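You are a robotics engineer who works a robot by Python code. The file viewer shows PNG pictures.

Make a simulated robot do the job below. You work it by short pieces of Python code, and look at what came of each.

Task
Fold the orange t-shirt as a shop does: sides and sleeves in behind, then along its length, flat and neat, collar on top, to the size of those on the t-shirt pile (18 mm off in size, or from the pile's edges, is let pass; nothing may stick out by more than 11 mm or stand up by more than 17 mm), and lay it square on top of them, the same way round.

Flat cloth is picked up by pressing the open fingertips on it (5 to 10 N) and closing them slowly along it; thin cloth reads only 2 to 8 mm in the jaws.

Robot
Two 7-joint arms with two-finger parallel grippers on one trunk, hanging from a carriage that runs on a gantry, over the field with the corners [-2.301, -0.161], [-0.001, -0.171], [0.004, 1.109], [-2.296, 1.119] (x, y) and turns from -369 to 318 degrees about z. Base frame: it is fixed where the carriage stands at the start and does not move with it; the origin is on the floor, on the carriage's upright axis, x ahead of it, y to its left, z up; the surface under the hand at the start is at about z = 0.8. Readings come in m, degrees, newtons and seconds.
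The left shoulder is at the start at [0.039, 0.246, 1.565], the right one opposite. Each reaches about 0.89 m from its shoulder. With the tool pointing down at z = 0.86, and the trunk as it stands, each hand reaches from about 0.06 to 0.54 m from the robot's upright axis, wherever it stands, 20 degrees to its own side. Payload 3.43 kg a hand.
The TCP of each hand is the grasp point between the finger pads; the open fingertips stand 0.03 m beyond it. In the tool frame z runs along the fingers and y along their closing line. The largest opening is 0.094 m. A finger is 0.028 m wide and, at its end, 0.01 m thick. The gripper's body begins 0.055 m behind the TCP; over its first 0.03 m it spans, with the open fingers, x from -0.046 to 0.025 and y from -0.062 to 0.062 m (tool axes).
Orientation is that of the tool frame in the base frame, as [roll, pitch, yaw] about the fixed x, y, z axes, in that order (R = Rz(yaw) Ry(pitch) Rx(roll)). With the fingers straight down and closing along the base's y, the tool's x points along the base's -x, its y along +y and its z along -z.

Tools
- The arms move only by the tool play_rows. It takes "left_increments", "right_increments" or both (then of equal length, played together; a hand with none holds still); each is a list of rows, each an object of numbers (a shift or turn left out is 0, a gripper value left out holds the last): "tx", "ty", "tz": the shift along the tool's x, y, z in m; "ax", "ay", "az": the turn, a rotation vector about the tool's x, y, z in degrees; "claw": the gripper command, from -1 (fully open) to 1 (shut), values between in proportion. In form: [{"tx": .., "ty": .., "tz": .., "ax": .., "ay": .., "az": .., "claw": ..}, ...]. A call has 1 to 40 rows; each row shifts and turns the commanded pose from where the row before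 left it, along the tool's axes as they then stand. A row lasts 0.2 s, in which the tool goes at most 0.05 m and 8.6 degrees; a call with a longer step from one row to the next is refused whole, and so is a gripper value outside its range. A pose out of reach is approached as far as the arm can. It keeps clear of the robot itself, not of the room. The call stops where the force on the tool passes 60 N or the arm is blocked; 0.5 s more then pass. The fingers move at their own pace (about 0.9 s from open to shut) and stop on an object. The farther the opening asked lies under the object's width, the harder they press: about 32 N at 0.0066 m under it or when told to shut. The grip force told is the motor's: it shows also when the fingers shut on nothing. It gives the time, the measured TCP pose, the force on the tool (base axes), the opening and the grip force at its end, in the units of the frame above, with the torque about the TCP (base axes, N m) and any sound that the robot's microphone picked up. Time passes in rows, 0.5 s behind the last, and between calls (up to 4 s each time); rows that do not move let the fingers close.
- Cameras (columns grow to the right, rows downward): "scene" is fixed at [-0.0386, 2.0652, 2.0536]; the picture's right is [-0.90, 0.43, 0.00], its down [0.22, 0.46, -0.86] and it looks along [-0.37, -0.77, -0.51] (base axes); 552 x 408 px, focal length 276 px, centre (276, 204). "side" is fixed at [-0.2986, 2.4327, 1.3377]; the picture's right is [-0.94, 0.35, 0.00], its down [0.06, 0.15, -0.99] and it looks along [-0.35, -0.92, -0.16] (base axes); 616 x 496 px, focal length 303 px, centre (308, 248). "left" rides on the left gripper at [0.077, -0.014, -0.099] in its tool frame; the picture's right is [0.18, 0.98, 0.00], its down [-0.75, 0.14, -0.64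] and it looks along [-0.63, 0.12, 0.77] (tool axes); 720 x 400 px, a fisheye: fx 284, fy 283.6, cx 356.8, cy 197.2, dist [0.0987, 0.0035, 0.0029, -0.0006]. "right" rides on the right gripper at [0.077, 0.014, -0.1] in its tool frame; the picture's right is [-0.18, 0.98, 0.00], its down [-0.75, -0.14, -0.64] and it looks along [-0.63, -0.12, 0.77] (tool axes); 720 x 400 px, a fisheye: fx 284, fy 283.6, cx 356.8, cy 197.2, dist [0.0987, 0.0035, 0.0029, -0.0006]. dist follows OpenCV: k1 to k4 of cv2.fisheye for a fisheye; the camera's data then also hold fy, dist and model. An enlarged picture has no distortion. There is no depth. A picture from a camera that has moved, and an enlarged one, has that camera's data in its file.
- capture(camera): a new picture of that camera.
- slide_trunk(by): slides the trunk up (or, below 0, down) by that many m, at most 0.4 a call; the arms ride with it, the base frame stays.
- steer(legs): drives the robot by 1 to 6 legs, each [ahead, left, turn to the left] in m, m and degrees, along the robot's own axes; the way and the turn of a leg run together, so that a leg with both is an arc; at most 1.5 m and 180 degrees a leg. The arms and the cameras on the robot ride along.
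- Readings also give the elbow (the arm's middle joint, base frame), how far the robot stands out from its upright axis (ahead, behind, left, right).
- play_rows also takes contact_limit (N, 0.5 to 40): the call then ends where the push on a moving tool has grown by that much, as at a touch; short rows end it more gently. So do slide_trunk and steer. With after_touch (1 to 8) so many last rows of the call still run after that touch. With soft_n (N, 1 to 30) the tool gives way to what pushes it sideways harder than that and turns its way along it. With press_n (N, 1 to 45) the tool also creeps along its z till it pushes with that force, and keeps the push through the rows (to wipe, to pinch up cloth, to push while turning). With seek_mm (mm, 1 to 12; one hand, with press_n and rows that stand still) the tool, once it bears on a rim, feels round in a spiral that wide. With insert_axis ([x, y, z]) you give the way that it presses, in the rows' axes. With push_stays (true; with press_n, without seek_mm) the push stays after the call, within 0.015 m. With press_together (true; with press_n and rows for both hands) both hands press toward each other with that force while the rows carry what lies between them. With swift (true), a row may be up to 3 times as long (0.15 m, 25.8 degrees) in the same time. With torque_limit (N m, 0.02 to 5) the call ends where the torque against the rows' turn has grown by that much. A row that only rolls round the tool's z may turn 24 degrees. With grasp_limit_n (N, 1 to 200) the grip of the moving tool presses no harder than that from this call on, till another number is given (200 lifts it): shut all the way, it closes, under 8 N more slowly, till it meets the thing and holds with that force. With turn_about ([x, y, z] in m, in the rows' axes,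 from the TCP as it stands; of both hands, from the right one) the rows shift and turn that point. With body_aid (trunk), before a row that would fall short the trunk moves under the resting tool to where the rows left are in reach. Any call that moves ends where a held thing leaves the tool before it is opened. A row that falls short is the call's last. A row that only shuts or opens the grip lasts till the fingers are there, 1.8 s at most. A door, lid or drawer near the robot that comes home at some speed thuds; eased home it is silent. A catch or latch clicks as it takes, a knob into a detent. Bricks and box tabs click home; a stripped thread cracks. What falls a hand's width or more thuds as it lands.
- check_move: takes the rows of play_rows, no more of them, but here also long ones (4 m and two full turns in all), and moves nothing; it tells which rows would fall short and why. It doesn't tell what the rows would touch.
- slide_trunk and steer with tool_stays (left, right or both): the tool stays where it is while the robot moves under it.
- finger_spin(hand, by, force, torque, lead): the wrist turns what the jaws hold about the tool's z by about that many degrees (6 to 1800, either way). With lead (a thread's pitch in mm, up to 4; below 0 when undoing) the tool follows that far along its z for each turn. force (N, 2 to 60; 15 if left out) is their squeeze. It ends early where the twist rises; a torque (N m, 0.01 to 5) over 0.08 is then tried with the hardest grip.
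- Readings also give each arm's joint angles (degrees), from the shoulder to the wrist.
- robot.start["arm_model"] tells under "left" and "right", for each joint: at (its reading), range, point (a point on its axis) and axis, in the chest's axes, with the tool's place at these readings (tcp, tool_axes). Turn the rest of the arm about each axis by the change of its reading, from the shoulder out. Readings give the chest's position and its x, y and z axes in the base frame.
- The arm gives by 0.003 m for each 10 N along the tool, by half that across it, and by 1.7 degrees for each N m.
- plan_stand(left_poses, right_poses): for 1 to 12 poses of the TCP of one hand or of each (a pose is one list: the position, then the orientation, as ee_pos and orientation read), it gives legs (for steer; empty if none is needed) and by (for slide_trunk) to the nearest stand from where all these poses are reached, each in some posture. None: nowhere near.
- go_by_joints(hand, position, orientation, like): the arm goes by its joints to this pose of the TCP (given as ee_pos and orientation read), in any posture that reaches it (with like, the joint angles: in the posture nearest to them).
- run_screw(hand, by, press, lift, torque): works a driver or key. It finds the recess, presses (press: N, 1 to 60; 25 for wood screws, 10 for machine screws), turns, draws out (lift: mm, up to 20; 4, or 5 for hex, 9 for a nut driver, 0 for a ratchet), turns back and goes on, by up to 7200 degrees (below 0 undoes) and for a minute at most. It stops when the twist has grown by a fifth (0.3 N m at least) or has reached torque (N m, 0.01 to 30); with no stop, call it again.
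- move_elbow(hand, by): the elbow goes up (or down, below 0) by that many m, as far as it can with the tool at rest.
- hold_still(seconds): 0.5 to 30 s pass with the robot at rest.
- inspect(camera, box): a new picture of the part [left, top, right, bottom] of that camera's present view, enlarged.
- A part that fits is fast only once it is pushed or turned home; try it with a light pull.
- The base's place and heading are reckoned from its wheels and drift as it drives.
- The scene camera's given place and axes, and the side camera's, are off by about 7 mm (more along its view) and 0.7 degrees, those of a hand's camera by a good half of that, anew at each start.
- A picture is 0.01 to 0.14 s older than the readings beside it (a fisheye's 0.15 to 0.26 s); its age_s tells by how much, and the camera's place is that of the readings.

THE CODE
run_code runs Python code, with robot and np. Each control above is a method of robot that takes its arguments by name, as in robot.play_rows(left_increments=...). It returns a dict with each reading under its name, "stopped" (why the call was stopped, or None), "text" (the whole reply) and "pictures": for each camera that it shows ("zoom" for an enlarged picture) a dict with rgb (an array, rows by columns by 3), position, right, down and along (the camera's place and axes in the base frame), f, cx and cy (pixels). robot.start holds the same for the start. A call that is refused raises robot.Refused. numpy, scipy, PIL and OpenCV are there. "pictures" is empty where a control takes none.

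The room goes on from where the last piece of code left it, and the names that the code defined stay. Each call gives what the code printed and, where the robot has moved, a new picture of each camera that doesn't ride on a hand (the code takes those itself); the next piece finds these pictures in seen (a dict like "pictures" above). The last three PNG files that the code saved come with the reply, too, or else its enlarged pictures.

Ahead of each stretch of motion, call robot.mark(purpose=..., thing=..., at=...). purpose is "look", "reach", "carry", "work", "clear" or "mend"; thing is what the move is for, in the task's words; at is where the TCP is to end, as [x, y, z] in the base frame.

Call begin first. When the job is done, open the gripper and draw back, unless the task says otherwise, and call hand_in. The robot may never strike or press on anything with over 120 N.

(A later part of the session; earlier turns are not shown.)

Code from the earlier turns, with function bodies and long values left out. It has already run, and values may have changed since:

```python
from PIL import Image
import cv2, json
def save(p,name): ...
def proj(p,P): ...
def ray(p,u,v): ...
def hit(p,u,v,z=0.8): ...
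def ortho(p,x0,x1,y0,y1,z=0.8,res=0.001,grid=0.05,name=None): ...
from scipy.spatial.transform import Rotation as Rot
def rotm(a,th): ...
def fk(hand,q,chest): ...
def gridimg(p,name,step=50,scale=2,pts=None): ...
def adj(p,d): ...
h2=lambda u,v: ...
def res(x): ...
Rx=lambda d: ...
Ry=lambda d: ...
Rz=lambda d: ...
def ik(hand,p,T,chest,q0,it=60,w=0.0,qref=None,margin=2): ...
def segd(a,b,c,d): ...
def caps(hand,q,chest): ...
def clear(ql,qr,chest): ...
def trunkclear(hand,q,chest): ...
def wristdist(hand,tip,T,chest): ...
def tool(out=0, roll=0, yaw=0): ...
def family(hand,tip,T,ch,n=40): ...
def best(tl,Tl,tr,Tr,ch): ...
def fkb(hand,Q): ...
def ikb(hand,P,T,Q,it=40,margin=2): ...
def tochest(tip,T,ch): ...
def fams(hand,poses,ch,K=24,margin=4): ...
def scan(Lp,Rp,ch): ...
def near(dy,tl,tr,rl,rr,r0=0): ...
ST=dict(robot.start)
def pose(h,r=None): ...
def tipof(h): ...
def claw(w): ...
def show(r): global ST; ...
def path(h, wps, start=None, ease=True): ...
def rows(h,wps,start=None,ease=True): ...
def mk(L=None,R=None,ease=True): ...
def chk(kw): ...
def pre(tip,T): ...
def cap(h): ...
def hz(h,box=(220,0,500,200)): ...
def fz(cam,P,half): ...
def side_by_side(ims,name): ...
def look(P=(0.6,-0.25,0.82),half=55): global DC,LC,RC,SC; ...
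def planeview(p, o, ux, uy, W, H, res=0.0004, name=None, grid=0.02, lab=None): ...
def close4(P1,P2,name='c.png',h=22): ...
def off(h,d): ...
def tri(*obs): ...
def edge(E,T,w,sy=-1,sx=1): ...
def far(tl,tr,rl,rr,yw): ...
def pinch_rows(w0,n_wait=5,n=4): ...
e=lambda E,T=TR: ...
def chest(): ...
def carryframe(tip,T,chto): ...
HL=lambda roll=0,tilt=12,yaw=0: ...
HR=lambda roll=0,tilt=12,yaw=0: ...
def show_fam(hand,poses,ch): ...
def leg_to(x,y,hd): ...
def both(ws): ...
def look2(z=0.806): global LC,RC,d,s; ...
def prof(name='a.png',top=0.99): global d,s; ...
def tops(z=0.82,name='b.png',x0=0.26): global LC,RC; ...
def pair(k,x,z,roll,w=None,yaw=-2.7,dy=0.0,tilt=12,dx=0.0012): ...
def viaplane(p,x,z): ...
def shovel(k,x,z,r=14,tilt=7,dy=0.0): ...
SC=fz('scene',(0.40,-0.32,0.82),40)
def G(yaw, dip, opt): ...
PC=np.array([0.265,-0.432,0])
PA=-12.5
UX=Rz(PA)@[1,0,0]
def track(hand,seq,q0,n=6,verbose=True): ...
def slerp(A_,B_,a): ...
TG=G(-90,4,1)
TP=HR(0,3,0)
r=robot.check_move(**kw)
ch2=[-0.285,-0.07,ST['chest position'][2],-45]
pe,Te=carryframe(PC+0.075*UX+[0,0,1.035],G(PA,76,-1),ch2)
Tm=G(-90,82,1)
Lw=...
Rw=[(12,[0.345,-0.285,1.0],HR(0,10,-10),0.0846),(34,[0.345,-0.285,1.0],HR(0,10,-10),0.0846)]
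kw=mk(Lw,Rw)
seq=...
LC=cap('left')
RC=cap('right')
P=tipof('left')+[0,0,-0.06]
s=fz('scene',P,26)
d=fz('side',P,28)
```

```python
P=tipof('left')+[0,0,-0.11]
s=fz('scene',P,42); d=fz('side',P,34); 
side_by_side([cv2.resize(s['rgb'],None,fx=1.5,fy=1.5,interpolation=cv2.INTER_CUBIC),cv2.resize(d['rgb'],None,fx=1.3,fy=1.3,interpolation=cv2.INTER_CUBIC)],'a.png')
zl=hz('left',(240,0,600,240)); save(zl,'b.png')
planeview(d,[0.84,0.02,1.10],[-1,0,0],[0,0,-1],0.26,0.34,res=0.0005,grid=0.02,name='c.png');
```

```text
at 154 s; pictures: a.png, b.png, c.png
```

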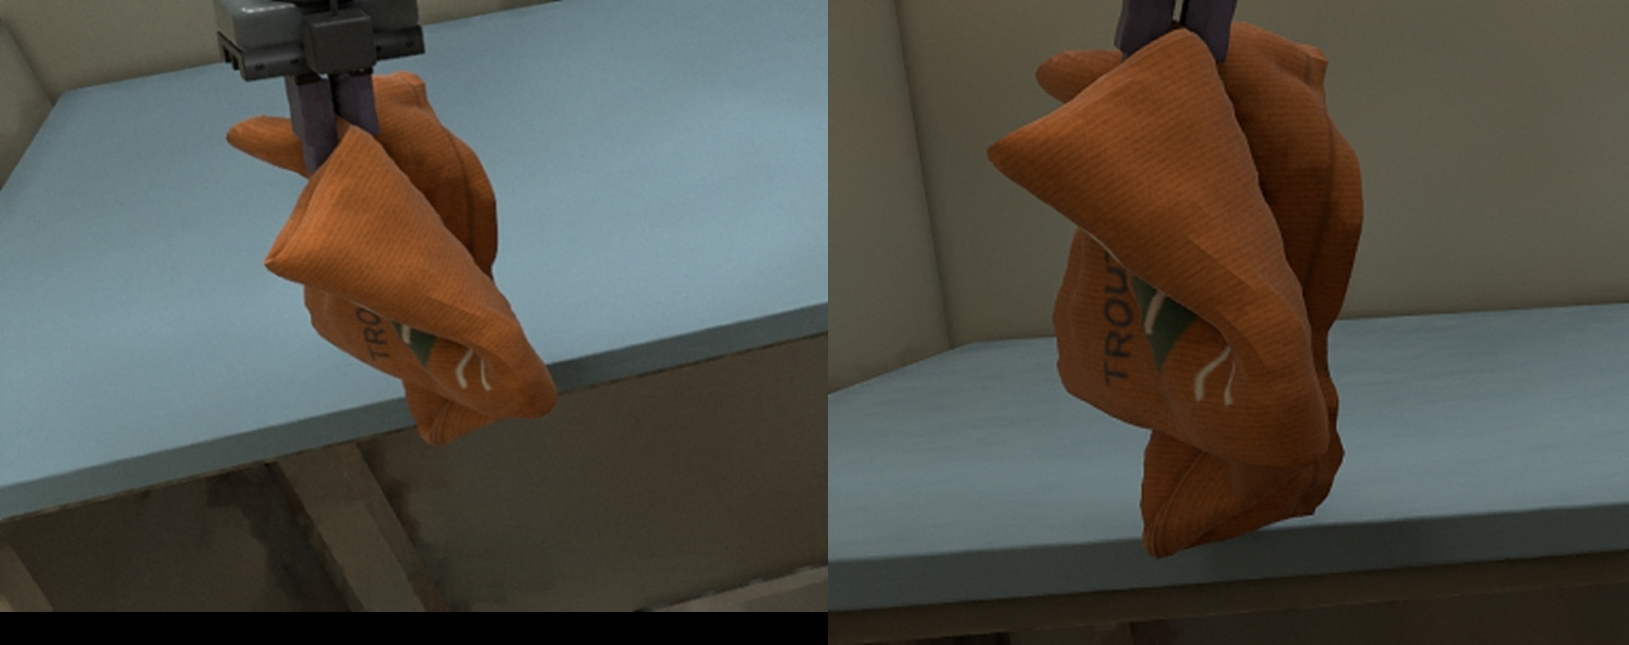

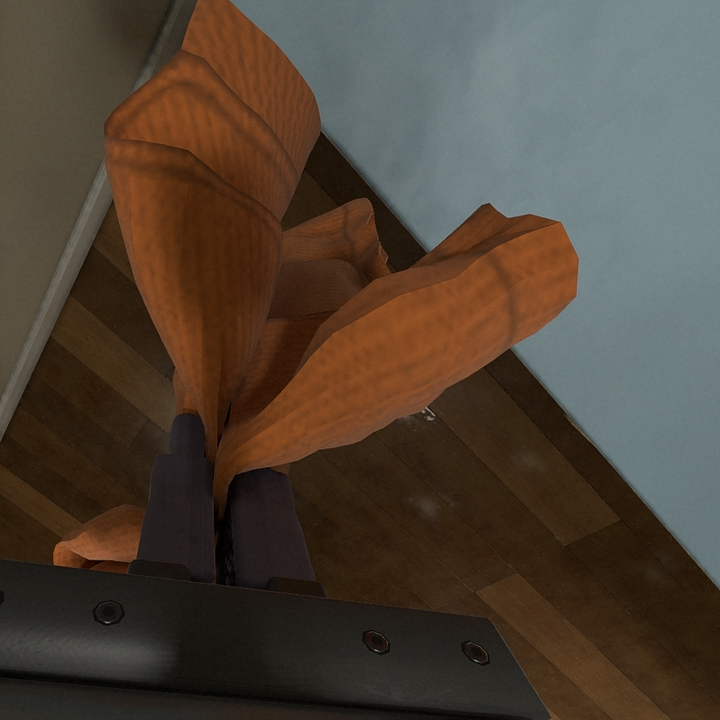

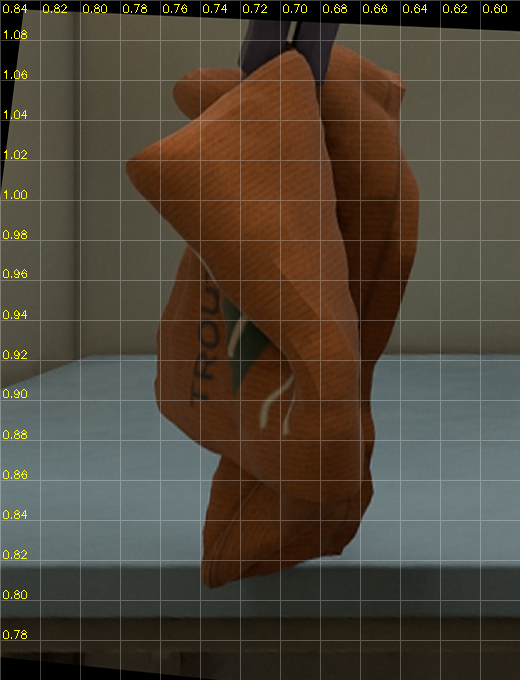

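```python
YL=lambda roll=0,tilt=10: HL(roll,tilt,-90)   # roll>0: fingers toward -y
YR=lambda roll=0,tilt=10: HR(roll,tilt,-90)
xc=0.505
def lay2(ps,tl=10,tr=10): return [([xc+0.061,y,z],YL(r,tl)) for y,z,r in ps],[([xc-0.061,y,z],YR(r,tr)) for y,z,r in ps]
ps=[(-0.14,0.82,0),(-0.22,0.95,15),(-0.34,0.99,5),(-0.46,0.94,-10),(-0.53,0.83,-15)]
for tl,tr in ((8,10),(-5,20)):
  print('tilts',tl,tr)
  for hz_ in (1.31,):
    for ya in (-0.168,-0.08,0.0,0.1):
      for hd in (-20,-30,-40,-50):
        ch=[-0.004,ya,hz_,hd]; print(ch,scan(*lay2(ps,tl,tr),ch))
```

```text
tilts 8 10
[-0.004, -0.168, 1.31, -20]  [11 15   63] [ 5  2   63] [ 8  3   57] [ 0  6  ---] [ 0 14  ---]
[-0.004, -0.168, 1.31, -30]  [14  0  ---] [17  0  ---] [ 8  8   63] [ 0 15  ---] [ 0 15  ---]
[-0.004, -0.168, 1.31, -40]  [16  0  ---] [19  0  ---] [ 6  1   63] [ 0 13  ---] [ 0 12  ---]
[-0.004, -0.168, 1.31, -50]  [13  0  ---] [22  0  ---] [18  0  ---] [ 6 10   63] [ 0  9  ---]
[-0.004, -0.08, 1.31, -20]  [13 11   63] [ 9  3   63] [ 0  8  ---] [ 0  7  ---] [ 0 15  ---]
[-0.004, -0.08, 1.31, -30]  [13 14   63] [10  2   63] [ 7  7   59] [ 0 17  ---] [ 0 15  ---]
[-0.004, -0.08, 1.31, -40]  [19  0  ---] [20  7   63] [ 7  4   63] [ 0 13  ---] [ 0  7  ---]
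[-0.004, -0.08, 1.31, -50]  [15  0  ---] [17  0  ---] [12  9   63] [ 1 10   57] [ 0  0  ---]
[-0.004, 0.0, 1.31, -20]  [15 14   52] [10 11   55] [ 0  2  ---] [ 0 10  ---] [ 0 18  ---]
[-0.004, 0.0, 1.31, -30]  [14 15   63] [10  4   63] [ 1  5   63] [ 0 17  ---] [ 0 15  ---]
[-0.004, 0.0, 1.31, -40]  [19 12   63] [13 16   63] [12 12   63] [ 0 14  ---] [ 0  0  ---]
[-0.004, 0.0, 1.31, -50]  [17  0  ---] [17  0  ---] [15  5   63] [ 0  2  ---] [ 0  0  ---]
[-0.004, 0.1, 1.31, -20]  [ 0 13  ---] [ 0  3  ---] [ 0  5  ---] [ 0 13  ---] [ 0  5  ---]
[-0.004, 0.1, 1.31, -30]  [ 2 19   46] [14 15   63] [ 0 12  ---] [ 0 14  ---] [ 0  0  ---]
[-0.004, 0.1, 1.31, -40]  [19 17   63] [18  9   63] [ 0 10  ---] [ 0  8  ---] [ 0  0  ---]
[-0.004, 0.1, 1.31, -50]  [18 15   63] [18 14   63] [ 1  7   63] [ 0  0  ---] [ 0  0  ---]
tilts -5 20
[-0.004, -0.168, 1.31, -20]  [14 14   57] [12 11   57] [ 9 13   57] [ 0 17  ---] [ 0  8  ---]
[-0.004, -0.168, 1.31, -30]  [12 13   57] [13 13   57] [ 7 12   57] [ 5 14   57] [ 0 11  ---]
[-0.004, -0.168, 1.31, -40]  [20  0  ---] [20  0  ---] [ 9 16   57] [ 9 10   57] [ 0 12  ---]
[-0.004, -0.168, 1.31, -50]  [22  0  ---] [17  0  ---] [15 10   57] [ 8  5   57] [ 1 14   34]
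[-0.004, -0.08, 1.31, -20]  [19 15   57] [13 11   57] [ 5 12   53] [ 0  9  ---] [ 0 16  ---]
[-0.004, -0.08, 1.31, -30]  [17 13   27] [13 14   57] [ 6 10   57] [ 0 14  ---] [ 0 14  ---]
[-0.004, -0.08, 1.31, -40]  [12 16   57] [14  6   57] [ 9 11   57] [ 1 15   57] [ 0 17  ---]
[-0.004, -0.08, 1.31, -50]  [18  0  ---] [17  0  ---] [ 6  2   58] [ 9 11   57] [ 0  4  ---]
[-0.004, 0.0, 1.31, -20]  [18 10   57] [15 10   57] [ 0  9  ---] [ 0 12  ---] [ 0 15  ---]
[-0.004, 0.0, 1.31, -30]  [15 15   57] [12 10   57] [10 16   41] [ 0 12  ---] [ 0 11  ---]
[-0.004, 0.0, 1.31, -40]  [15 15   57] [12 13   57] [ 9 13   57] [ 0 12  ---] [ 0  9  ---]
[-0.004, 0.0, 1.31, -50]  [13 14   57] [19 18   57] [ 7 12   57] [ 0 12  ---] [ 0  0  ---]
[-0.004, 0.1, 1.31, -20]  [ 2 15   37] [10  7   57] [ 0 20  ---] [ 0 11  ---] [ 0  9  ---]
[-0.004, 0.1, 1.31, -30]  [ 9 14   57] [11 18   57] [ 0 16  ---] [ 0 13  ---] [ 0  0  ---]
[-0.004, 0.1, 1.31, -40]  [16 13   57] [16 12   57] [ 2  9   51] [ 0 14  ---] [ 0  0  ---]
[-0.004, 0.1, 1.31, -50]  [14 15   57] [16 15   57] [19  7   57] [ 0 11  ---] [ 0  0  ---]
at 154 s; pictures: none, as the robot has not moved
```

```python
chP=[-0.004,0.0,ST['chest position'][2],-35]
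pe,Te=carryframe([0.672,-0.204,1.075],G(2,74,1),chP); print(pe)
T0=pose('left')[1]; p0=tipof('left')
def rowsfrom(h,poses,start=None):
    p,T=start or pose(h); R=[]
    for tip,Tn,w in poses:
        pn=np.array(tip)-0.03*Tn[:,2]; t=T.T@(pn-p); a=np.degrees(Rot.from_matrix(T.T@Tn).as_rotvec())
        d_=dict(zip(('tx','ty','tz','ax','ay','az'),map(float,np.r_[t,a])))
        if w is not None: d_['claw']=claw(w)
        R.append(d_); p,T=pn,Tn
    return R
sm=lambda u:u*u*(3-2*u)
yaw_tot=(np.degrees(np.arctan2(Te[1,1],Te[0,1]))-np.degrees(np.arctan2(T0[1,1],T0[0,1])))%360; print(yaw_tot)
Tend0=Rz(-yaw_tot)@Te; N=36
Lp=[]
for k in range(1,N+1):
    u=sm(k/N); uz=sm(min(1,k/10))
    tip=p0+(pe-p0)*u; tip[2]=p0[2]+(pe[2]-p0[2])*uz
    Lp.append((tip,Rz(yaw_tot*u)@slerp(T0,Tend0,u),None))
Lp+= [Lp[-1]]*2
tr,Tr=carryframe([0.30,-0.43,1.0],Rz(50)@tool(20),chP); print(tr)
kw={'left_increments':rowsfrom('left',Lp),'right_increments':rows('right',[(14,tr,Tr,None),(38,tr,Tr,None)])}
chk(kw)
seq=[(p,T,chest()) for p,T,w in Lp[3:36:8]]+[([x,-0.204,z],G(2,dip,1),chP) for x,z,dip in ((0.672,1.075,74),(0.595,0.965,66),(0.52,0.89,50),(0.45,0.822,35),(0.40,0.87,50))]
print(track('left',seq,ST['left_joint angles'])[0])
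print(track('right',[(tr,Tr,chest()),([0.30,-0.43,1.0],Rz(50)@tool(20),chP)],ST['right_joint angles'])[0])
```

```text
[0.67321486 0.06912576 1.075     ]
184.35013451328777
[ 0.46073026 -0.31075619  1.        ]
left_increments 38 max step 0.0061 7.77
right_increments 38 max step 0.0126 1.09
left hand would fall short: row 9, 10, 11, 12, 13 (row 9: joint 3 at its end (1 is at the shoulder); short by 0.004 m and 5.0 degrees; another posture of the arm reaches the last pose; with body_aid the robot looks for a place from which the rows are in reach)
   [0.7  0.02 1.05] err 0.000 [ 102    0 -130   37  -71   26 -101] elbow [0.38 0.1  1.37]
   [0.7  0.03 1.08] err 0.028 [ 100   -6 -140   22  -80   47  -71] elbow [0.37 0.07 1.35]
   [0.69 0.05 1.08] err 0.000 [ 103    4 -128   31  -77   39  -12] elbow [0.38 0.12 1.37]
   [0.68 0.06 1.08] err 0.000 [ 104   20 -110   59  -76    9   54] elbow [0.38 0.21 1.38]
   [0.67 0.07 1.08] err 0.000 [ 106   17 -115   62  -77    8   81] elbow [0.38 0.2  1.39]
   [ 0.67 -0.2   1.08] err 0.000 [ 109   16 -122   64  -73   12   84] elbow [0.47 0.05 1.41]
   [ 0.6  -0.2   0.96] err 0.000 [ 102   16 -123   84  -68   -9  105] elbow [0.48 0.05 1.36]
   [ 0.52 -0.2   0.89] err 0.000 [  92    2 -129   89  -76  -30  130] elbow [ 0.44 -0.03  1.31]
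   [ 0.45 -0.2   0.82] err 0.040 [  77  -14 -139   76  -82  -39  145] elbow [ 0.37 -0.08  1.22]
   [ 0.4  -0.2   0.87] err 0.000 [  91  -15 -134   94  -81  -23  153] elbow [ 0.37 -0.09  1.3 ]
0.0397262820882089
   [ 0.46 -0.31  1.  ] err 0.000 [ 100   48 -111  104  -58   13   63] elbow [ 0.23 -0.59  1.35]
   [ 0.3  -0.43  1.  ] err 0.000 [ 100   48 -110  104  -59   13   63] elbow [-0.04 -0.56  1.35]
0.00018243663124439008
at 154 s; pictures: scene, side
```

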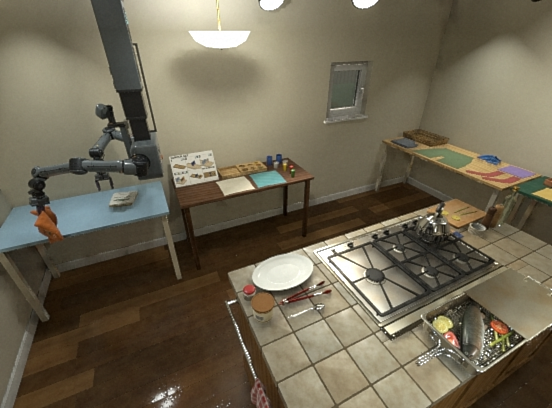

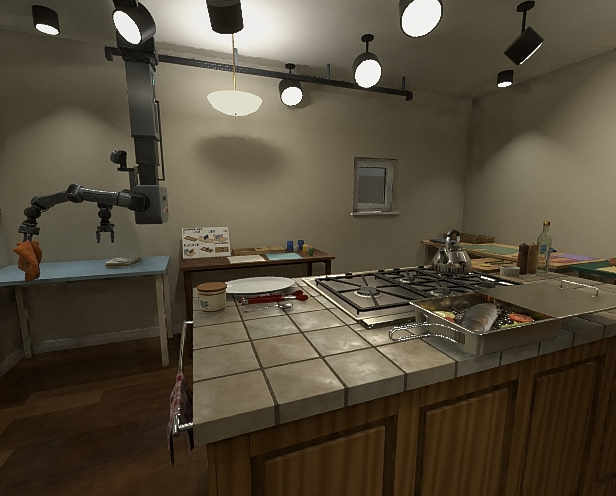

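```python
import inspect as _ins, time
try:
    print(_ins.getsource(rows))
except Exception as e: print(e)
from PIL import Image
ps=robot.capture(camera='scene')['pictures']; print(ps.keys())
a=fz('scene',(0.55,-0.15,0.9),70); b=fz('side',(0.55,-0.15,0.9),70)
print(type(a), a.keys() if isinstance(a,dict) else '')
side_by_side([a['rgb'],b['rgb']],'s.png')
pl=cap('left'); pr=cap('right')
side_by_side([pl['rgb'],pr['rgb']],'h.png')
Image.fromarray(ps['scene']['rgb']).resize((1104,816)).save('sc.png')
```

```text
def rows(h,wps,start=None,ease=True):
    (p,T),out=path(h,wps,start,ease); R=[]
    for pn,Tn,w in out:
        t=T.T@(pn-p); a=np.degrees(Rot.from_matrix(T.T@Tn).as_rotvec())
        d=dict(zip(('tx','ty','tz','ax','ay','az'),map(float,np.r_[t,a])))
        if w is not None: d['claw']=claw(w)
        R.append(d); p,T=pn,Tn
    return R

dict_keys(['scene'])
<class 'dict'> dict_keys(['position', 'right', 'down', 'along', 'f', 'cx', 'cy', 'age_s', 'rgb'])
at 154 s; pictures: s.png, h.png, sc.png
```

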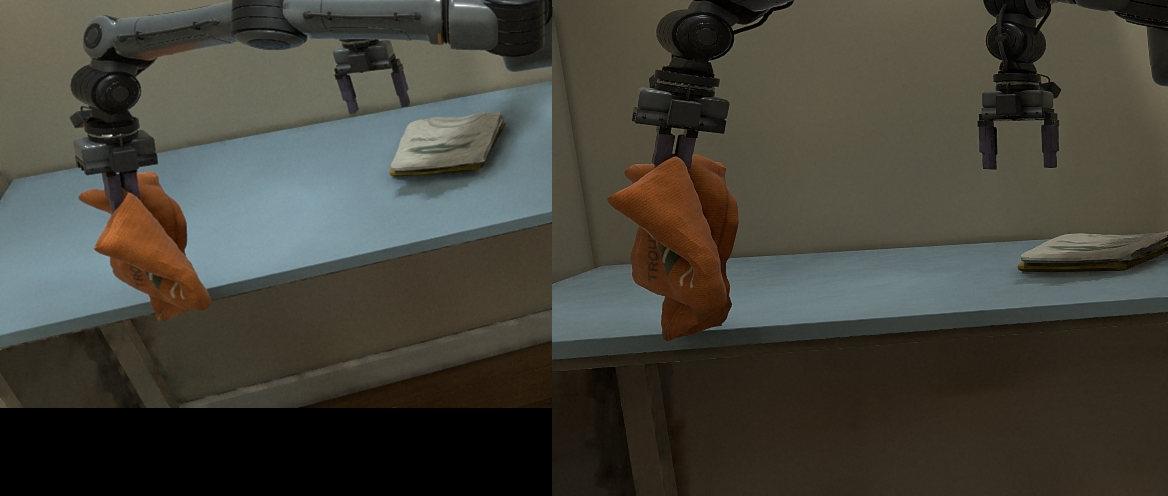

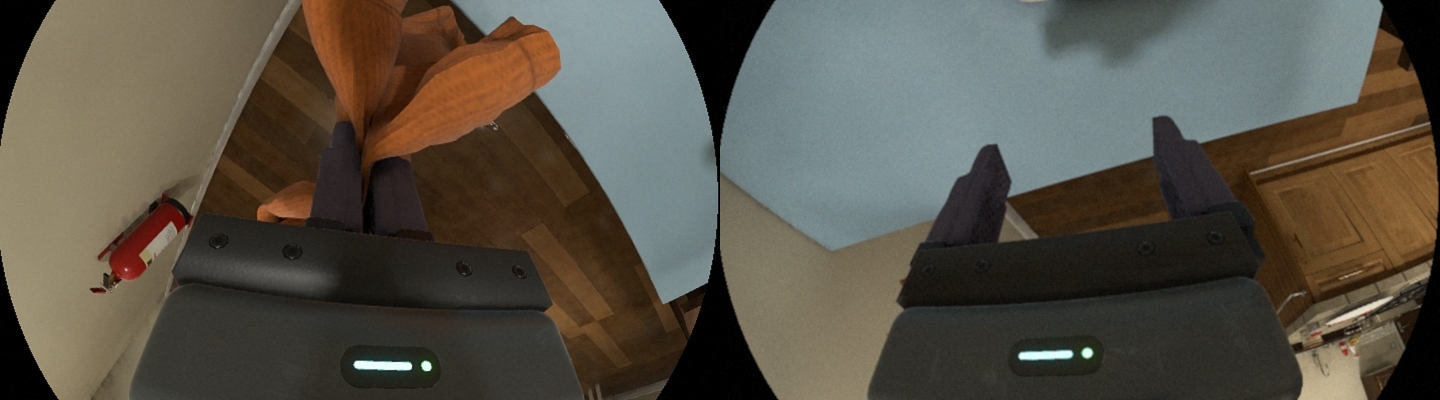

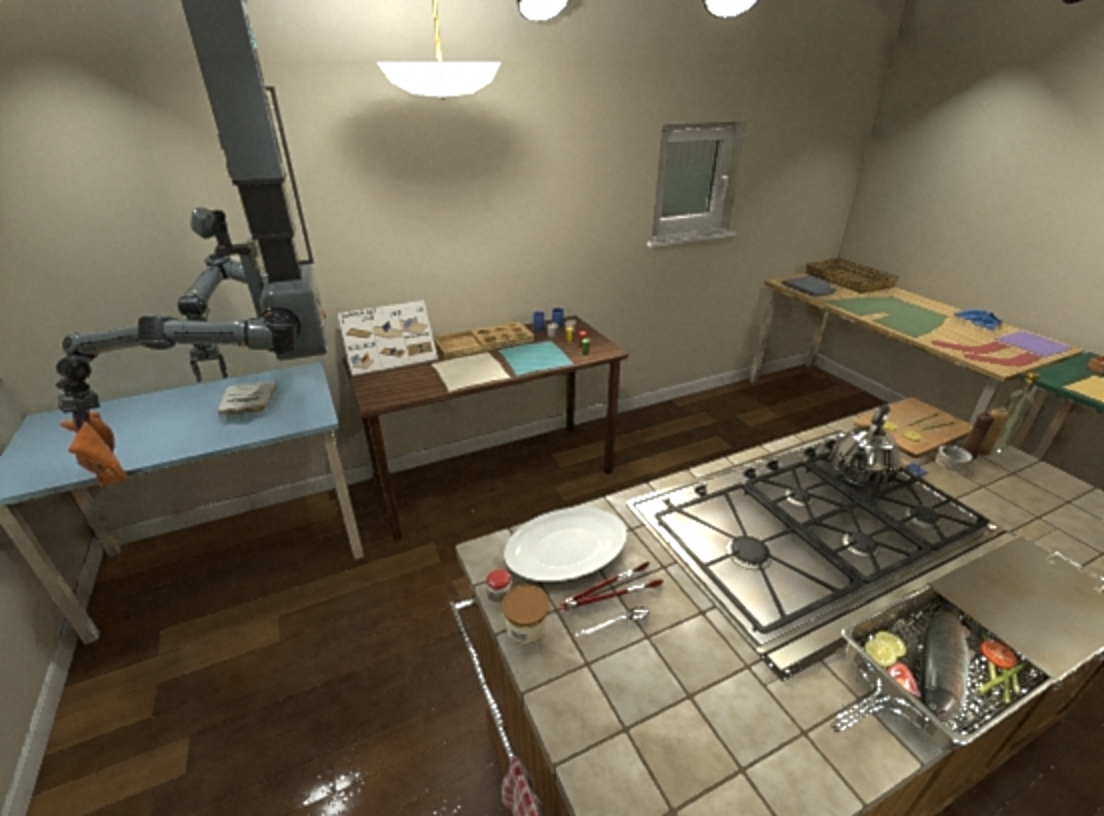

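```python
a=fz('scene',(0.69,0.0,0.93),36); b=fz('side',(0.69,0.0,0.93),36)
side_by_side([a['rgb'],b['rgb']],'s.png')
```

```text
at 154 s; pictures: s.png
```

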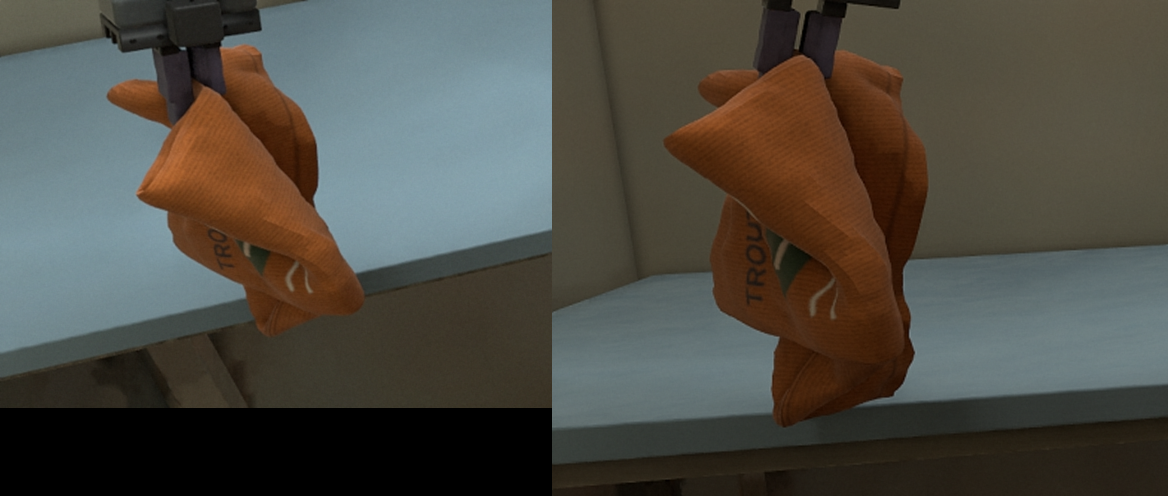

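```python
q0=np.array(ST['left_joint angles']); c0=chest(); print(c0)
def GG(yaw,dip): return G(yaw,dip,1)
lay=[((0.672,-0.204,1.075),74),((0.595,-0.204,0.965),66),((0.52,-0.204,0.89),55),((0.45,-0.204,0.824),46),((0.39,-0.204,0.89),50)]
def seq_for(ch):
    s=[((0.68,0.0,1.06),GG(250,96),c0),((0.66,-0.03,1.075),GG(300,88),c0),((0.66,-0.08,1.075),GG(345,80),c0)]
    s+=[((0.672,-0.204,1.075),GG(2,74),ch)]
    s+=[(p,GG(2,d),ch) for p,d in lay[1:]]
    return s
for ch in [c0,[-0.004,-0.04,1.314,-12],[-0.004,0,1.314,-20],[-0.004,-0.04,1.314,-20],[-0.004,0,1.314,-28],[-0.004,0.05,1.314,-28]]:
    print(np.round(ch,3)); w,q=track('left',seq_for(ch),q0,verbose=True); print(' worst',round(w,4))
```

```text
[-0.0156, -0.0862, 1.3137, -5.5]
[-0.016 -0.086  1.314 -5.5  ]
   [0.68 0.   1.06] err 0.006 [ 100  -10 -145   24  -75   50  -69] elbow [0.37 0.05 1.35]
   [ 0.66 -0.03  1.08] err 0.000 [ 103   -3 -127   33  -78   39  -18] elbow [0.37 0.08 1.37]
   [ 0.66 -0.08  1.08] err 0.000 [ 103    2 -111   47  -75   18   38] elbow [0.38 0.11 1.38]
   [ 0.67 -0.2   1.08] err 0.018 [ 108  -21 -143   39  -51   40   81] elbow [ 0.34 -0.01  1.39]
   [ 0.6  -0.2   0.96] err 0.000 [  99  -12 -124   62  -59    0   86] elbow [0.36 0.03 1.35]
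   [ 0.52 -0.2   0.89] err 0.000 [  89  -12 -122   77  -63  -28   99] elbow [0.36 0.03 1.29]
   [ 0.45 -0.2   0.82] err 0.000 [  73  -15 -122   76  -72  -52  108] elbow [0.34 0.01 1.21]
   [ 0.39 -0.2   0.89] err 0.006 [  88  -21 -124   94  -81  -37  130] elbow [ 0.34 -0.02  1.29]
 worst 0.0178
[-4.000e-03 -4.000e-02  1.314e+00 -1.200e+01]
   [0.68 0.   1.06] err 0.006 [ 100  -10 -145   24  -75   50  -69] elbow [0.37 0.05 1.35]
   [ 0.66 -0.03  1.08] err 0.000 [ 103   -3 -127   33  -78   39  -18] elbow [0.37 0.08 1.37]
   [ 0.66 -0.08  1.08] err 0.000 [ 103    2 -111   47  -75   18   38] elbow [0.38 0.11 1.38]
   [ 0.67 -0.2   1.08] err 0.009 [ 108  -19 -144   40  -53   40   84] elbow [0.36 0.   1.39]
   [ 0.6  -0.2   0.96] err 0.000 [ 101  -12 -127   64  -59    2   94] elbow [0.38 0.03 1.36]
   [ 0.52 -0.2   0.89] err 0.000 [  90  -13 -124   75  -66  -25  107] elbow [0.38 0.02 1.3 ]
   [ 0.45 -0.2   0.82] err 0.000 [  73  -18 -124   72  -76  -48  116] elbow [0.35 0.   1.21]
   [ 0.39 -0.2   0.89] err 0.028 [  87  -19 -122   91  -81  -35  131] elbow [ 0.36 -0.01  1.28]
 worst 0.028
[-4.000e-03  0.000e+00  1.314e+00 -2.000e+01]
   [0.68 0.   1.06] err 0.006 [ 100  -10 -145   24  -75   50  -69] elbow [0.37 0.05 1.35]
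   [ 0.66 -0.03  1.08] err 0.000 [ 103   -3 -127   33  -78   39  -18] elbow [0.37 0.08 1.37]
   [ 0.66 -0.08  1.08] err 0.000 [ 103    2 -111   47  -75   18   38] elbow [0.38 0.11 1.38]
   [ 0.67 -0.2   1.08] err 0.000 [ 100  -18 -134   21  -72   33   68] elbow [ 0.37 -0.01  1.35]
   [ 0.6  -0.2   0.96] err 0.000 [  95   -4 -115   62  -69   -8   90] elbow [0.42 0.05 1.33]
   [ 0.52 -0.2   0.89] err 0.000 [  87   -9 -120   73  -71  -28  108] elbow [0.4  0.03 1.28]
   [ 0.45 -0.2   0.82] err 0.000 [  73  -17 -123   68  -79  -45  120] elbow [ 0.35 -0.    1.21]
   [ 0.39 -0.2   0.89] err 0.024 [  89  -20 -124   88  -81  -29  136] elbow [ 0.36 -0.02  1.29]
 worst 0.0238
[-4.000e-03 -4.000e-02  1.314e+00 -2.000e+01]
   [0.68 0.   1.06] err 0.006 [ 100  -10 -145   24  -75   50  -69] elbow [0.37 0.05 1.35]
   [ 0.66 -0.03  1.08] err 0.000 [ 103   -3 -127   33  -78   39  -18] elbow [0.37 0.08 1.37]
   [ 0.66 -0.08  1.08] err 0.000 [ 103    2 -111   47  -75   18   38] elbow [0.38 0.11 1.38]
   [ 0.67 -0.2   1.08] err 0.000 [ 103   -3 -115   42  -76   13   69] elbow [0.41 0.02 1.38]
   [ 0.6  -0.2   0.96] err 0.000 [  97    3 -116   73  -68  -10   93] elbow [0.43 0.05 1.34]
   [ 0.52 -0.2   0.89] err 0.000 [  89   -3 -122   82  -71  -30  112] elbow [0.42 0.02 1.29]
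   [ 0.45 -0.2   0.82] err 0.000 [  76  -14 -127   78  -80  -44  128] elbow [ 0.37 -0.03  1.22]
   [ 0.39 -0.2   0.89] err 0.004 [  92  -21 -129   95  -82  -27  145] elbow [ 0.36 -0.06  1.31]
 worst 0.0056
[-4.000e-03  0.000e+00  1.314e+00 -2.800e+01]
   [0.68 0.   1.06] err 0.006 [ 100  -10 -145   24  -75   50  -69] elbow [0.37 0.05 1.35]
   [ 0.66 -0.03  1.08] err 0.000 [ 103   -3 -127   33  -78   39  -18] elbow [0.37 0.08 1.37]
   [ 0.66 -0.08  1.08] err 0.000 [ 103    2 -111   47  -75   18   38] elbow [0.38 0.11 1.38]
   [ 0.67 -0.2   1.08] err 0.000 [ 103    4 -115   47  -77   11   74] elbow [0.44 0.04 1.38]
   [ 0.6  -0.2   0.96] err 0.000 [  98    7 -118   74  -69   -9   98] elbow [0.45 0.05 1.35]
   [ 0.52 -0.2   0.89] err 0.000 [  90   -1 -123   82  -72  -27  117] elbow [0.43 0.01 1.3 ]
   [ 0.45 -0.2   0.82] err 0.000 [  78  -13 -129   75  -80  -39  133] elbow [ 0.37 -0.04  1.23]
   [ 0.39 -0.2   0.89] err 0.000 [  93  -21 -131   92  -81  -22  148] elbow [ 0.35 -0.07  1.31]
 worst 0.0056
[-4.000e-03  5.000e-02  1.314e+00 -2.800e+01]
   [0.68 0.   1.06] err 0.006 [ 100  -10 -145   24  -75   50  -69] elbow [0.37 0.05 1.35]
   [ 0.66 -0.03  1.08] err 0.000 [ 103   -3 -127   33  -78   39  -18] elbow [0.37 0.08 1.37]
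   [ 0.66 -0.08  1.08] err 0.000 [ 103    2 -111   47  -75   18   38] elbow [0.38 0.11 1.38]
   [ 0.67 -0.2   1.08] err 0.000 [ 100  -15 -136   21  -72   34   71] elbow [0.38 0.   1.35]
   [ 0.6  -0.2   0.96] err 0.000 [  95   -2 -116   59  -70   -7   93] elbow [0.43 0.06 1.33]
   [ 0.52 -0.2   0.89] err 0.000 [  87   -8 -121   68  -72  -25  111] elbow [0.4  0.03 1.28]
   [ 0.45 -0.2   0.82] err 0.000 [  73  -18 -124   61  -79  -40  122] elbow [ 0.35 -0.    1.21]
   [ 0.39 -0.2   0.89] err 0.015 [  89  -21 -126   81  -82  -24  138] elbow [ 0.35 -0.02  1.29]
 worst 0.0152
at 154 s; pictures: none, as the robot has not moved
```

```python
chP=[-0.004,-0.015,1.314,-30]
pe,Te=carryframe((0.672,-0.204,1.075),GG(2,74),chP); print(pe,Te[:,2],Te[:,1])
t0=tipof('left'); T0=pose('left')[1]
N=22; Lp=[]
yaw1=2+24.5+360
for k in range(1,N+1):
    u=k/N; s=0.5*u+0.5*sm(u)
    yaw=207+(yaw1-207)*s; dip=104+(74-104)*sm(u)
    p=t0*(1-sm(u))+pe*sm(u); p[2]=t0[2]+(pe[2]-t0[2])*sm(min(1,u*1.6))
    p[0]-=0.055*np.sin(np.pi*min(1,u**0.8))
    Lp.append((p,GG(yaw,dip),None))
mx=max(np.degrees(Rot.from_matrix(Lp[i][1]@Lp[i-1][1].T).magnitude()) for i in range(1,N)); print(mx)
N=28; Lp=[]
for k in range(1,N+1):
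    u=k/N; s=0.5*u+0.5*sm(u)
    yaw=207+(yaw1-207)*s; dip=104+(74-104)*sm(u)
    p=t0*(1-sm(u))+pe*sm(u); p[2]=t0[2]+(pe[2]-t0[2])*sm(min(1,u*1.6))
    p[0]-=0.055*np.sin(np.pi*min(1,u**0.8))
    Lp.append((p,GG(yaw,dip),None))
kw={'left_increments':rowsfrom('left',Lp)}
chk(kw)
qr=np.array(ST['right_joint angles'])
print('right after steer',fk('right',qr,chP)[0],fk('right',qr,chP)[2][3])
q=q0
for p,d in [((0.672,-0.204,1.075),74)]+lay[1:]:
    pass
w,q=track('left',[(p,T,c0) for p,T,_ in Lp[3::4]],q0,n=3,verbose=False); print(w,q.round())
for p,d in lay:
    w,q=track('left',[(p,GG(2,d),chP)],q,verbose=True); print('   clear',round(clear(q,qr,chP),3))
```

```text
[0.67791084 0.02214995 1.075     ] [ 0.24667734  0.12298879 -0.9612617 ] [0.86026612 0.42891287 0.27563736]
10.38379287648296
left_increments 28 max step 0.0117 8.16
every row is in reach
right after steer [ 0.23803052 -0.35094665  1.02977868] [ 0.00419938 -0.57069892  1.36336871]
8.68876601552654e-05 [ 105.   11. -115.   57.  -76.    9.   78.]
   [ 0.67 -0.2   1.08] err 0.000 [ 107   10 -120   58  -73   13   80] elbow [0.45 0.04 1.4 ]
   clear 0.307
   [ 0.6  -0.2   0.96] err 0.000 [ 101   12 -121   81  -67   -9  101] elbow [0.46 0.05 1.36]
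   clear 0.214
   [ 0.52 -0.2   0.89] err 0.000 [  92    2 -126   87  -72  -27  121] elbow [ 0.44 -0.    1.31]
   clear 0.107
   [ 0.45 -0.2   0.82] err 0.000 [  80  -11 -132   81  -81  -38  138] elbow [ 0.39 -0.06  1.23]
   clear 0.04
   [ 0.39 -0.2   0.89] err 0.000 [  95  -19 -132   97  -81  -21  153] elbow [ 0.36 -0.09  1.32]
   clear 0.014
at 154 s; pictures: scene, side
```

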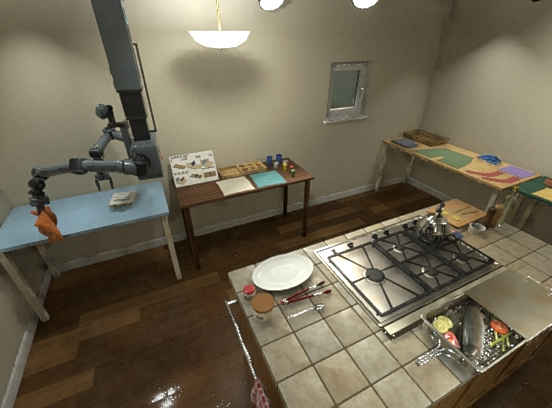

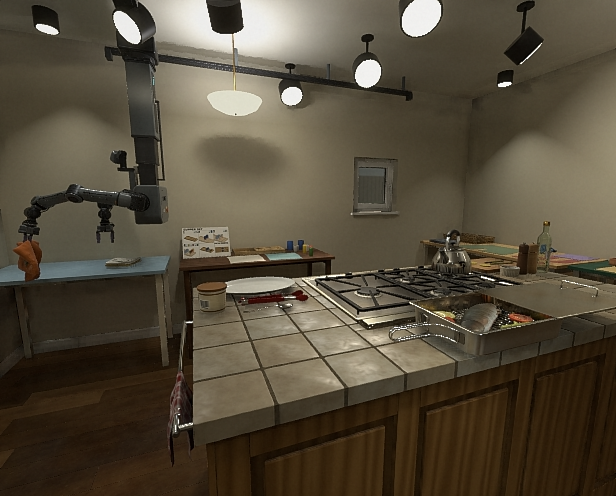

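```python
robot.mark(purpose='mend',thing='orange t-shirt',at=[0.664,-0.204,1.104])
r=robot.play_rows(**kw); show(r)
if not r['stopped']:
    r=robot.steer(legs=[leg_to(chP[0],chP[1],chP[3])]); show(r)
    r=robot.hold_still(seconds=0.5); show(r)
a=fz('scene',(0.66,-0.2,0.93),40); b=fz('side',(0.66,-0.2,0.93),40)
side_by_side([a['rgb'],b['rgb']],'s.png')
LC=cap('left'); RC=cap('right'); side_by_side([LC['rgb'],RC['rgb']],'h.png')
```

```text
t 159.6 stopped: None
left tip [0.6775 0.0217 1.0752] z [ 0.25  0.12 -0.96] y [0.86 0.42 0.27] F [-1.3, -0.1, -1.1] w 0.0092 g 26.8 q [106, 10, -117, 57, -75, 11, 78] el [0.378, 0.158, 1.394]
right tip [ 0.345  -0.2853  0.9998] z [ 0.02  0.17 -0.99] y [-0.98  0.18  0.01] F [1.6, 2.0, -0.8] w 0.0846 g 0.0 q [104, 48, -111, 128, -66, 2, 84] el [0.224, -0.588, 1.363]
base [-0.0174, -0.0873, -5.5] [-0.0157, -0.0861, 1.3137]
["left joints allow a turn about the tool's z of: [270.0, -100.0]"]
t 161.4 stopped: None
left tip [ 0.6692 -0.2105  1.0752] z [ 0.27  0.01 -0.96] y [0.96 0.03 0.27] F [0.3, 0.5, -1.5] w 0.0092 g 26.7 q [106, 10, -117, 57, -75, 11, 78] el [0.455, 0.04, 1.394]
right tip [ 0.2385 -0.3496  0.9999] z [ 0.09  0.14 -0.99] y [-0.82  0.57  0.01] F [1.5, 1.3, 0.5] w 0.0846 g 0.0 q [104, 48, -111, 128, -66, 2, 84] el [0.001, -0.573, 1.363]
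base [-0.0047, -0.0155, -30.2] [-0.0049, -0.0171, 1.3137]
t 162.0 stopped: None
left tip [ 0.6693 -0.2107  1.0753] z [ 0.27  0.01 -0.96] y [0.96 0.03 0.27] F [0.2, 0.5, -1.4] w 0.0092 g 27.2 q [106, 10, -117, 57, -75, 11, 78] el [0.455, 0.04, 1.394]
right tip [ 0.2385 -0.3495  0.9999] z [ 0.09  0.14 -0.99] y [-0.82  0.57  0.01] F [1.7, 1.2, 0.4] w 0.0846 g 0.1 q [104, 48, -111, 128, -66, 2, 84] el [0.001, -0.573, 1.363]
base [-0.0047, -0.0154, -30.3] [-0.0048, -0.017, 1.3137]
at 163 s; pictures: scene, side, s.png, h.png
```

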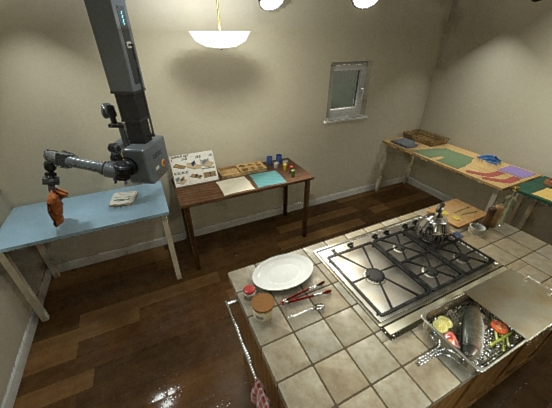

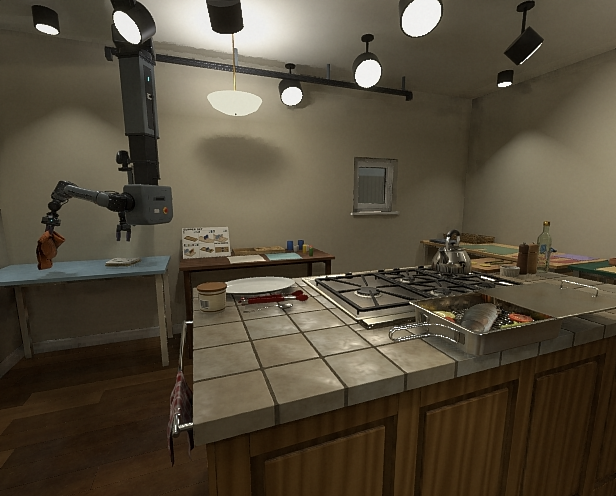

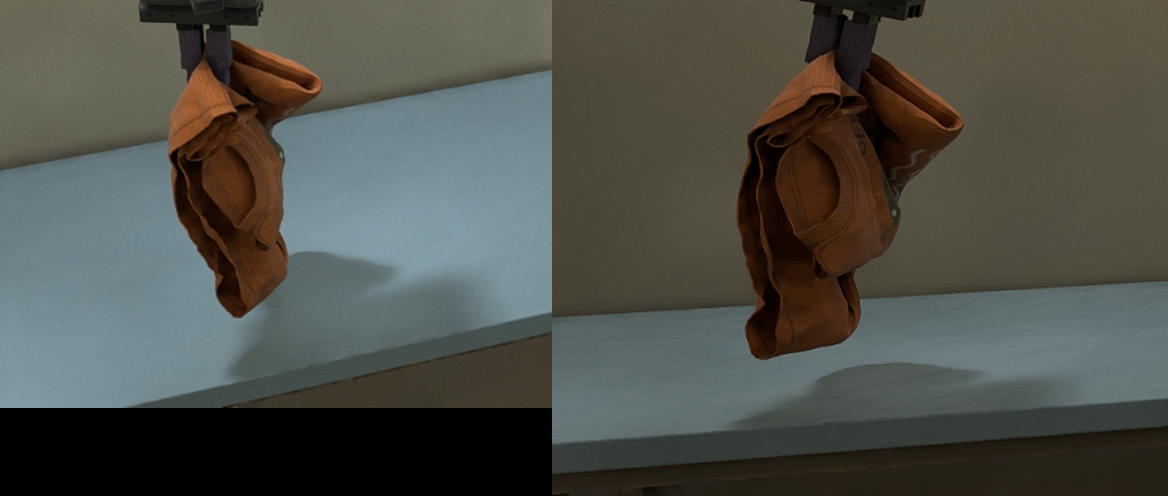

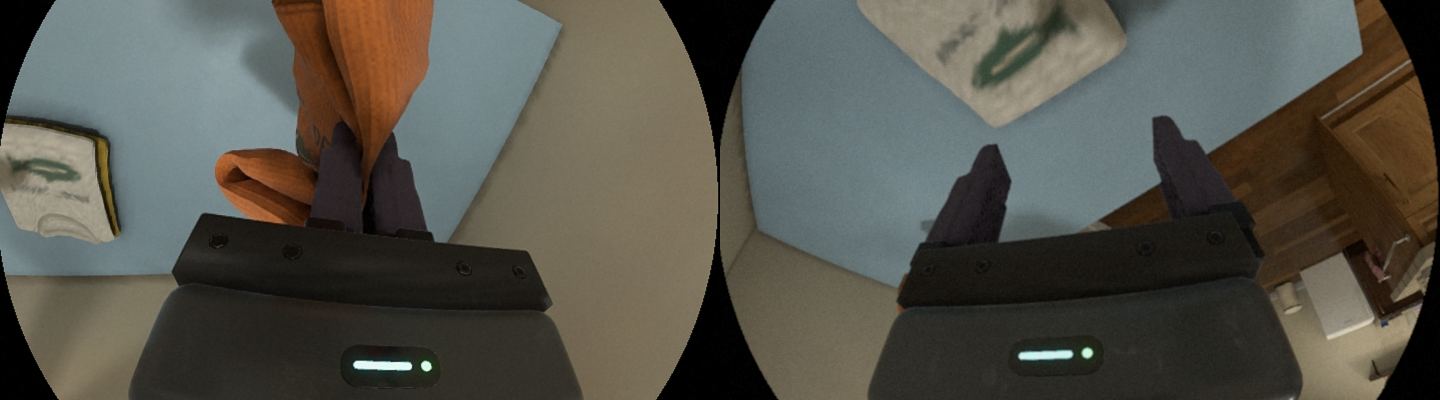

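```python
print('flop corner',tri((a,320,85),(b,410,127),(LC,218,160)))
print('flop root',tri((a,236,41),(b,318,52)))
print('flap bottom hem',tri((a,238,317),(b,212,358)))
print('flap bottom far',tri((a,287,272),(b,305,325)))
print('far shoulder',tri((a,264,250),(b,270,277)))
print('near hem corner',tri((a,257,108),(b,312,100)))
print('far fold corner',tri((a,283,235),(b,345,235)))
```

```text
flop corner (array([ 0.5925, -0.2428,  1.036 ]), [[-3.8, 5.7], [-8.6, 1.0], [-0.8, 0.5]])
flop root (array([ 0.6408, -0.2319,  1.1119]), [[-3.6, 1.5], [5.2, -1.0]])
flap bottom hem (array([ 0.7099, -0.1174,  0.8509]), [[-0.7, 0.2], [1.0, -0.2]])
flap bottom far (array([ 0.6643, -0.1705,  0.8649]), [[3.5, -1.8], [-5.6, 1.2]])
far shoulder (array([ 0.6633, -0.1241,  0.9199]), [[-0.2, -0.1], [0.2, -0.1]])
near hem corner (array([ 0.6177, -0.1332,  1.077 ]), [[-1.2, 0.4], [1.7, -0.4]])
far fold corner (array([ 0.6122, -0.0865,  0.957 ]), [[18.5, -8.2], [-27.9, 4.9]])
at 163 s; pictures: none, as the robot has not moved
```

```python
tr,Tr=tipof('right'),pose('right')[1]
L=[(4,[0.632,-0.245,1.012],GG(2,70),None),(9,[0.562,-0.290,0.932],GG(2,60),None),(13,[0.505,-0.275,0.875],GG(2,53),None),(20,[0.458,-0.207,0.828],GG(2,47),None)]
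R=[(12,[0.235,-0.395,1.0],Tr,None),(20,[0.235,-0.395,1.0],Tr,None)]
kw=mk(L,R); chk(kw)
c=chest(); w,q=track('left',[(l[1],l[2],c) for l in L],ST['left_joint angles']); w,q2=track('right',[(R[0][1],Tr,c)],ST['right_joint angles']); print(clear(q,q2,c))
```

```text
left_increments 20 max step 0.0271 2.2
right_increments 20 max step 0.0056 0.0
every row is in reach
   [ 0.63 -0.24  1.01] err 0.000 [ 102    6 -120   63  -70    3   90] elbow [0.45 0.01 1.37]
   [ 0.56 -0.29  0.93] err 0.000 [  93   -5 -122   64  -69  -13  104] elbow [ 0.42 -0.04  1.32]
   [ 0.5  -0.28  0.88] err 0.000 [  86   -9 -124   70  -73  -27  117] elbow [ 0.4  -0.06  1.27]
   [ 0.46 -0.21  0.83] err 0.000 [  80   -8 -129   81  -81  -39  135] elbow [ 0.4  -0.05  1.23]
   [ 0.24 -0.4   1.  ] err 0.000 [ 106   53 -114  124  -66    5   75] elbow [-0.03 -0.58  1.36]
0.08395439192291125
at 163 s; pictures: scene, side
```

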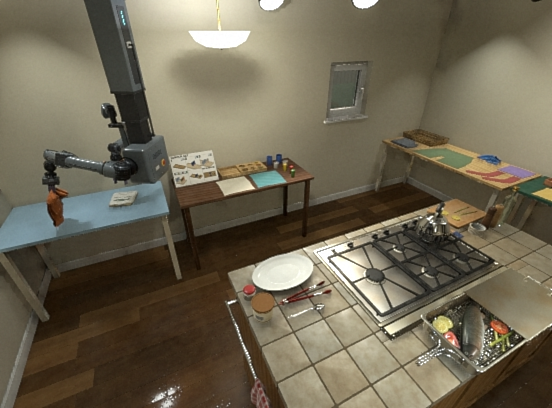

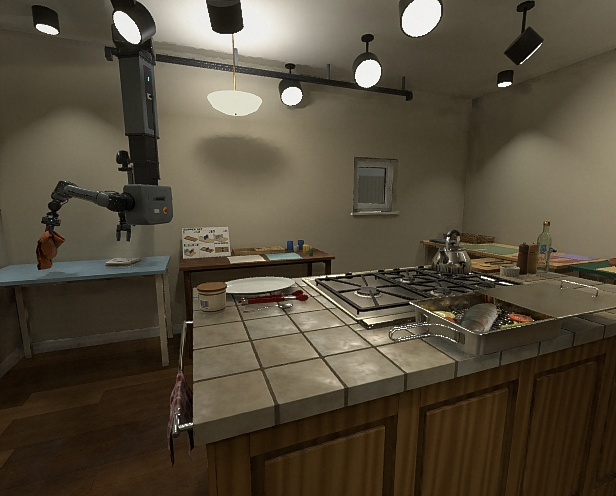

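```python
robot.mark(purpose='mend',thing='orange t-shirt',at=[0.438,-0.208,0.85])
kw=mk(L[:3],[(13,R[0][1],Tr,None)])
r=robot.play_rows(**kw); show(r)
def look2(P=(0.55,-0.22,0.85),half=40):
    global LC,RC,SC,DC
    SC=fz('scene',P,half); DC=fz('side',P,half+2)
    side_by_side([SC['rgb'],DC['rgb']],'s.png')
    LC=cap('left'); RC=cap('right'); side_by_side([LC['rgb'],RC['rgb']],'h.png')
look2()
```

```text
t 166.7 stopped: None
left tip [ 0.5048 -0.2753  0.875 ] z [ 0.6   0.02 -0.8 ] y [0.8  0.03 0.6 ] F [1.3, 0.9, -1.0] w 0.0092 g 27.1 q [87, -9, -125, 70, -72, -26, 118] el [0.398, -0.059, 1.277]
right tip [ 0.2357 -0.3949  1.    ] z [ 0.09  0.14 -0.99] y [-0.82  0.57  0.01] F [2.5, 3.1, 0.2] w 0.0846 g 0.0 q [104, 53, -112, 124, -67, 4, 75] el [-0.03, -0.581, 1.359]
base [-0.0047, -0.0154, -30.3] [-0.0047, -0.017, 1.3139]
["left joints allow a turn about the tool's z of: [300.0, -70.0]", "right joints allow a turn about the tool's z of: [100.0, -250.0]"]
at 167 s; pictures: scene, side, s.png, h.png
```

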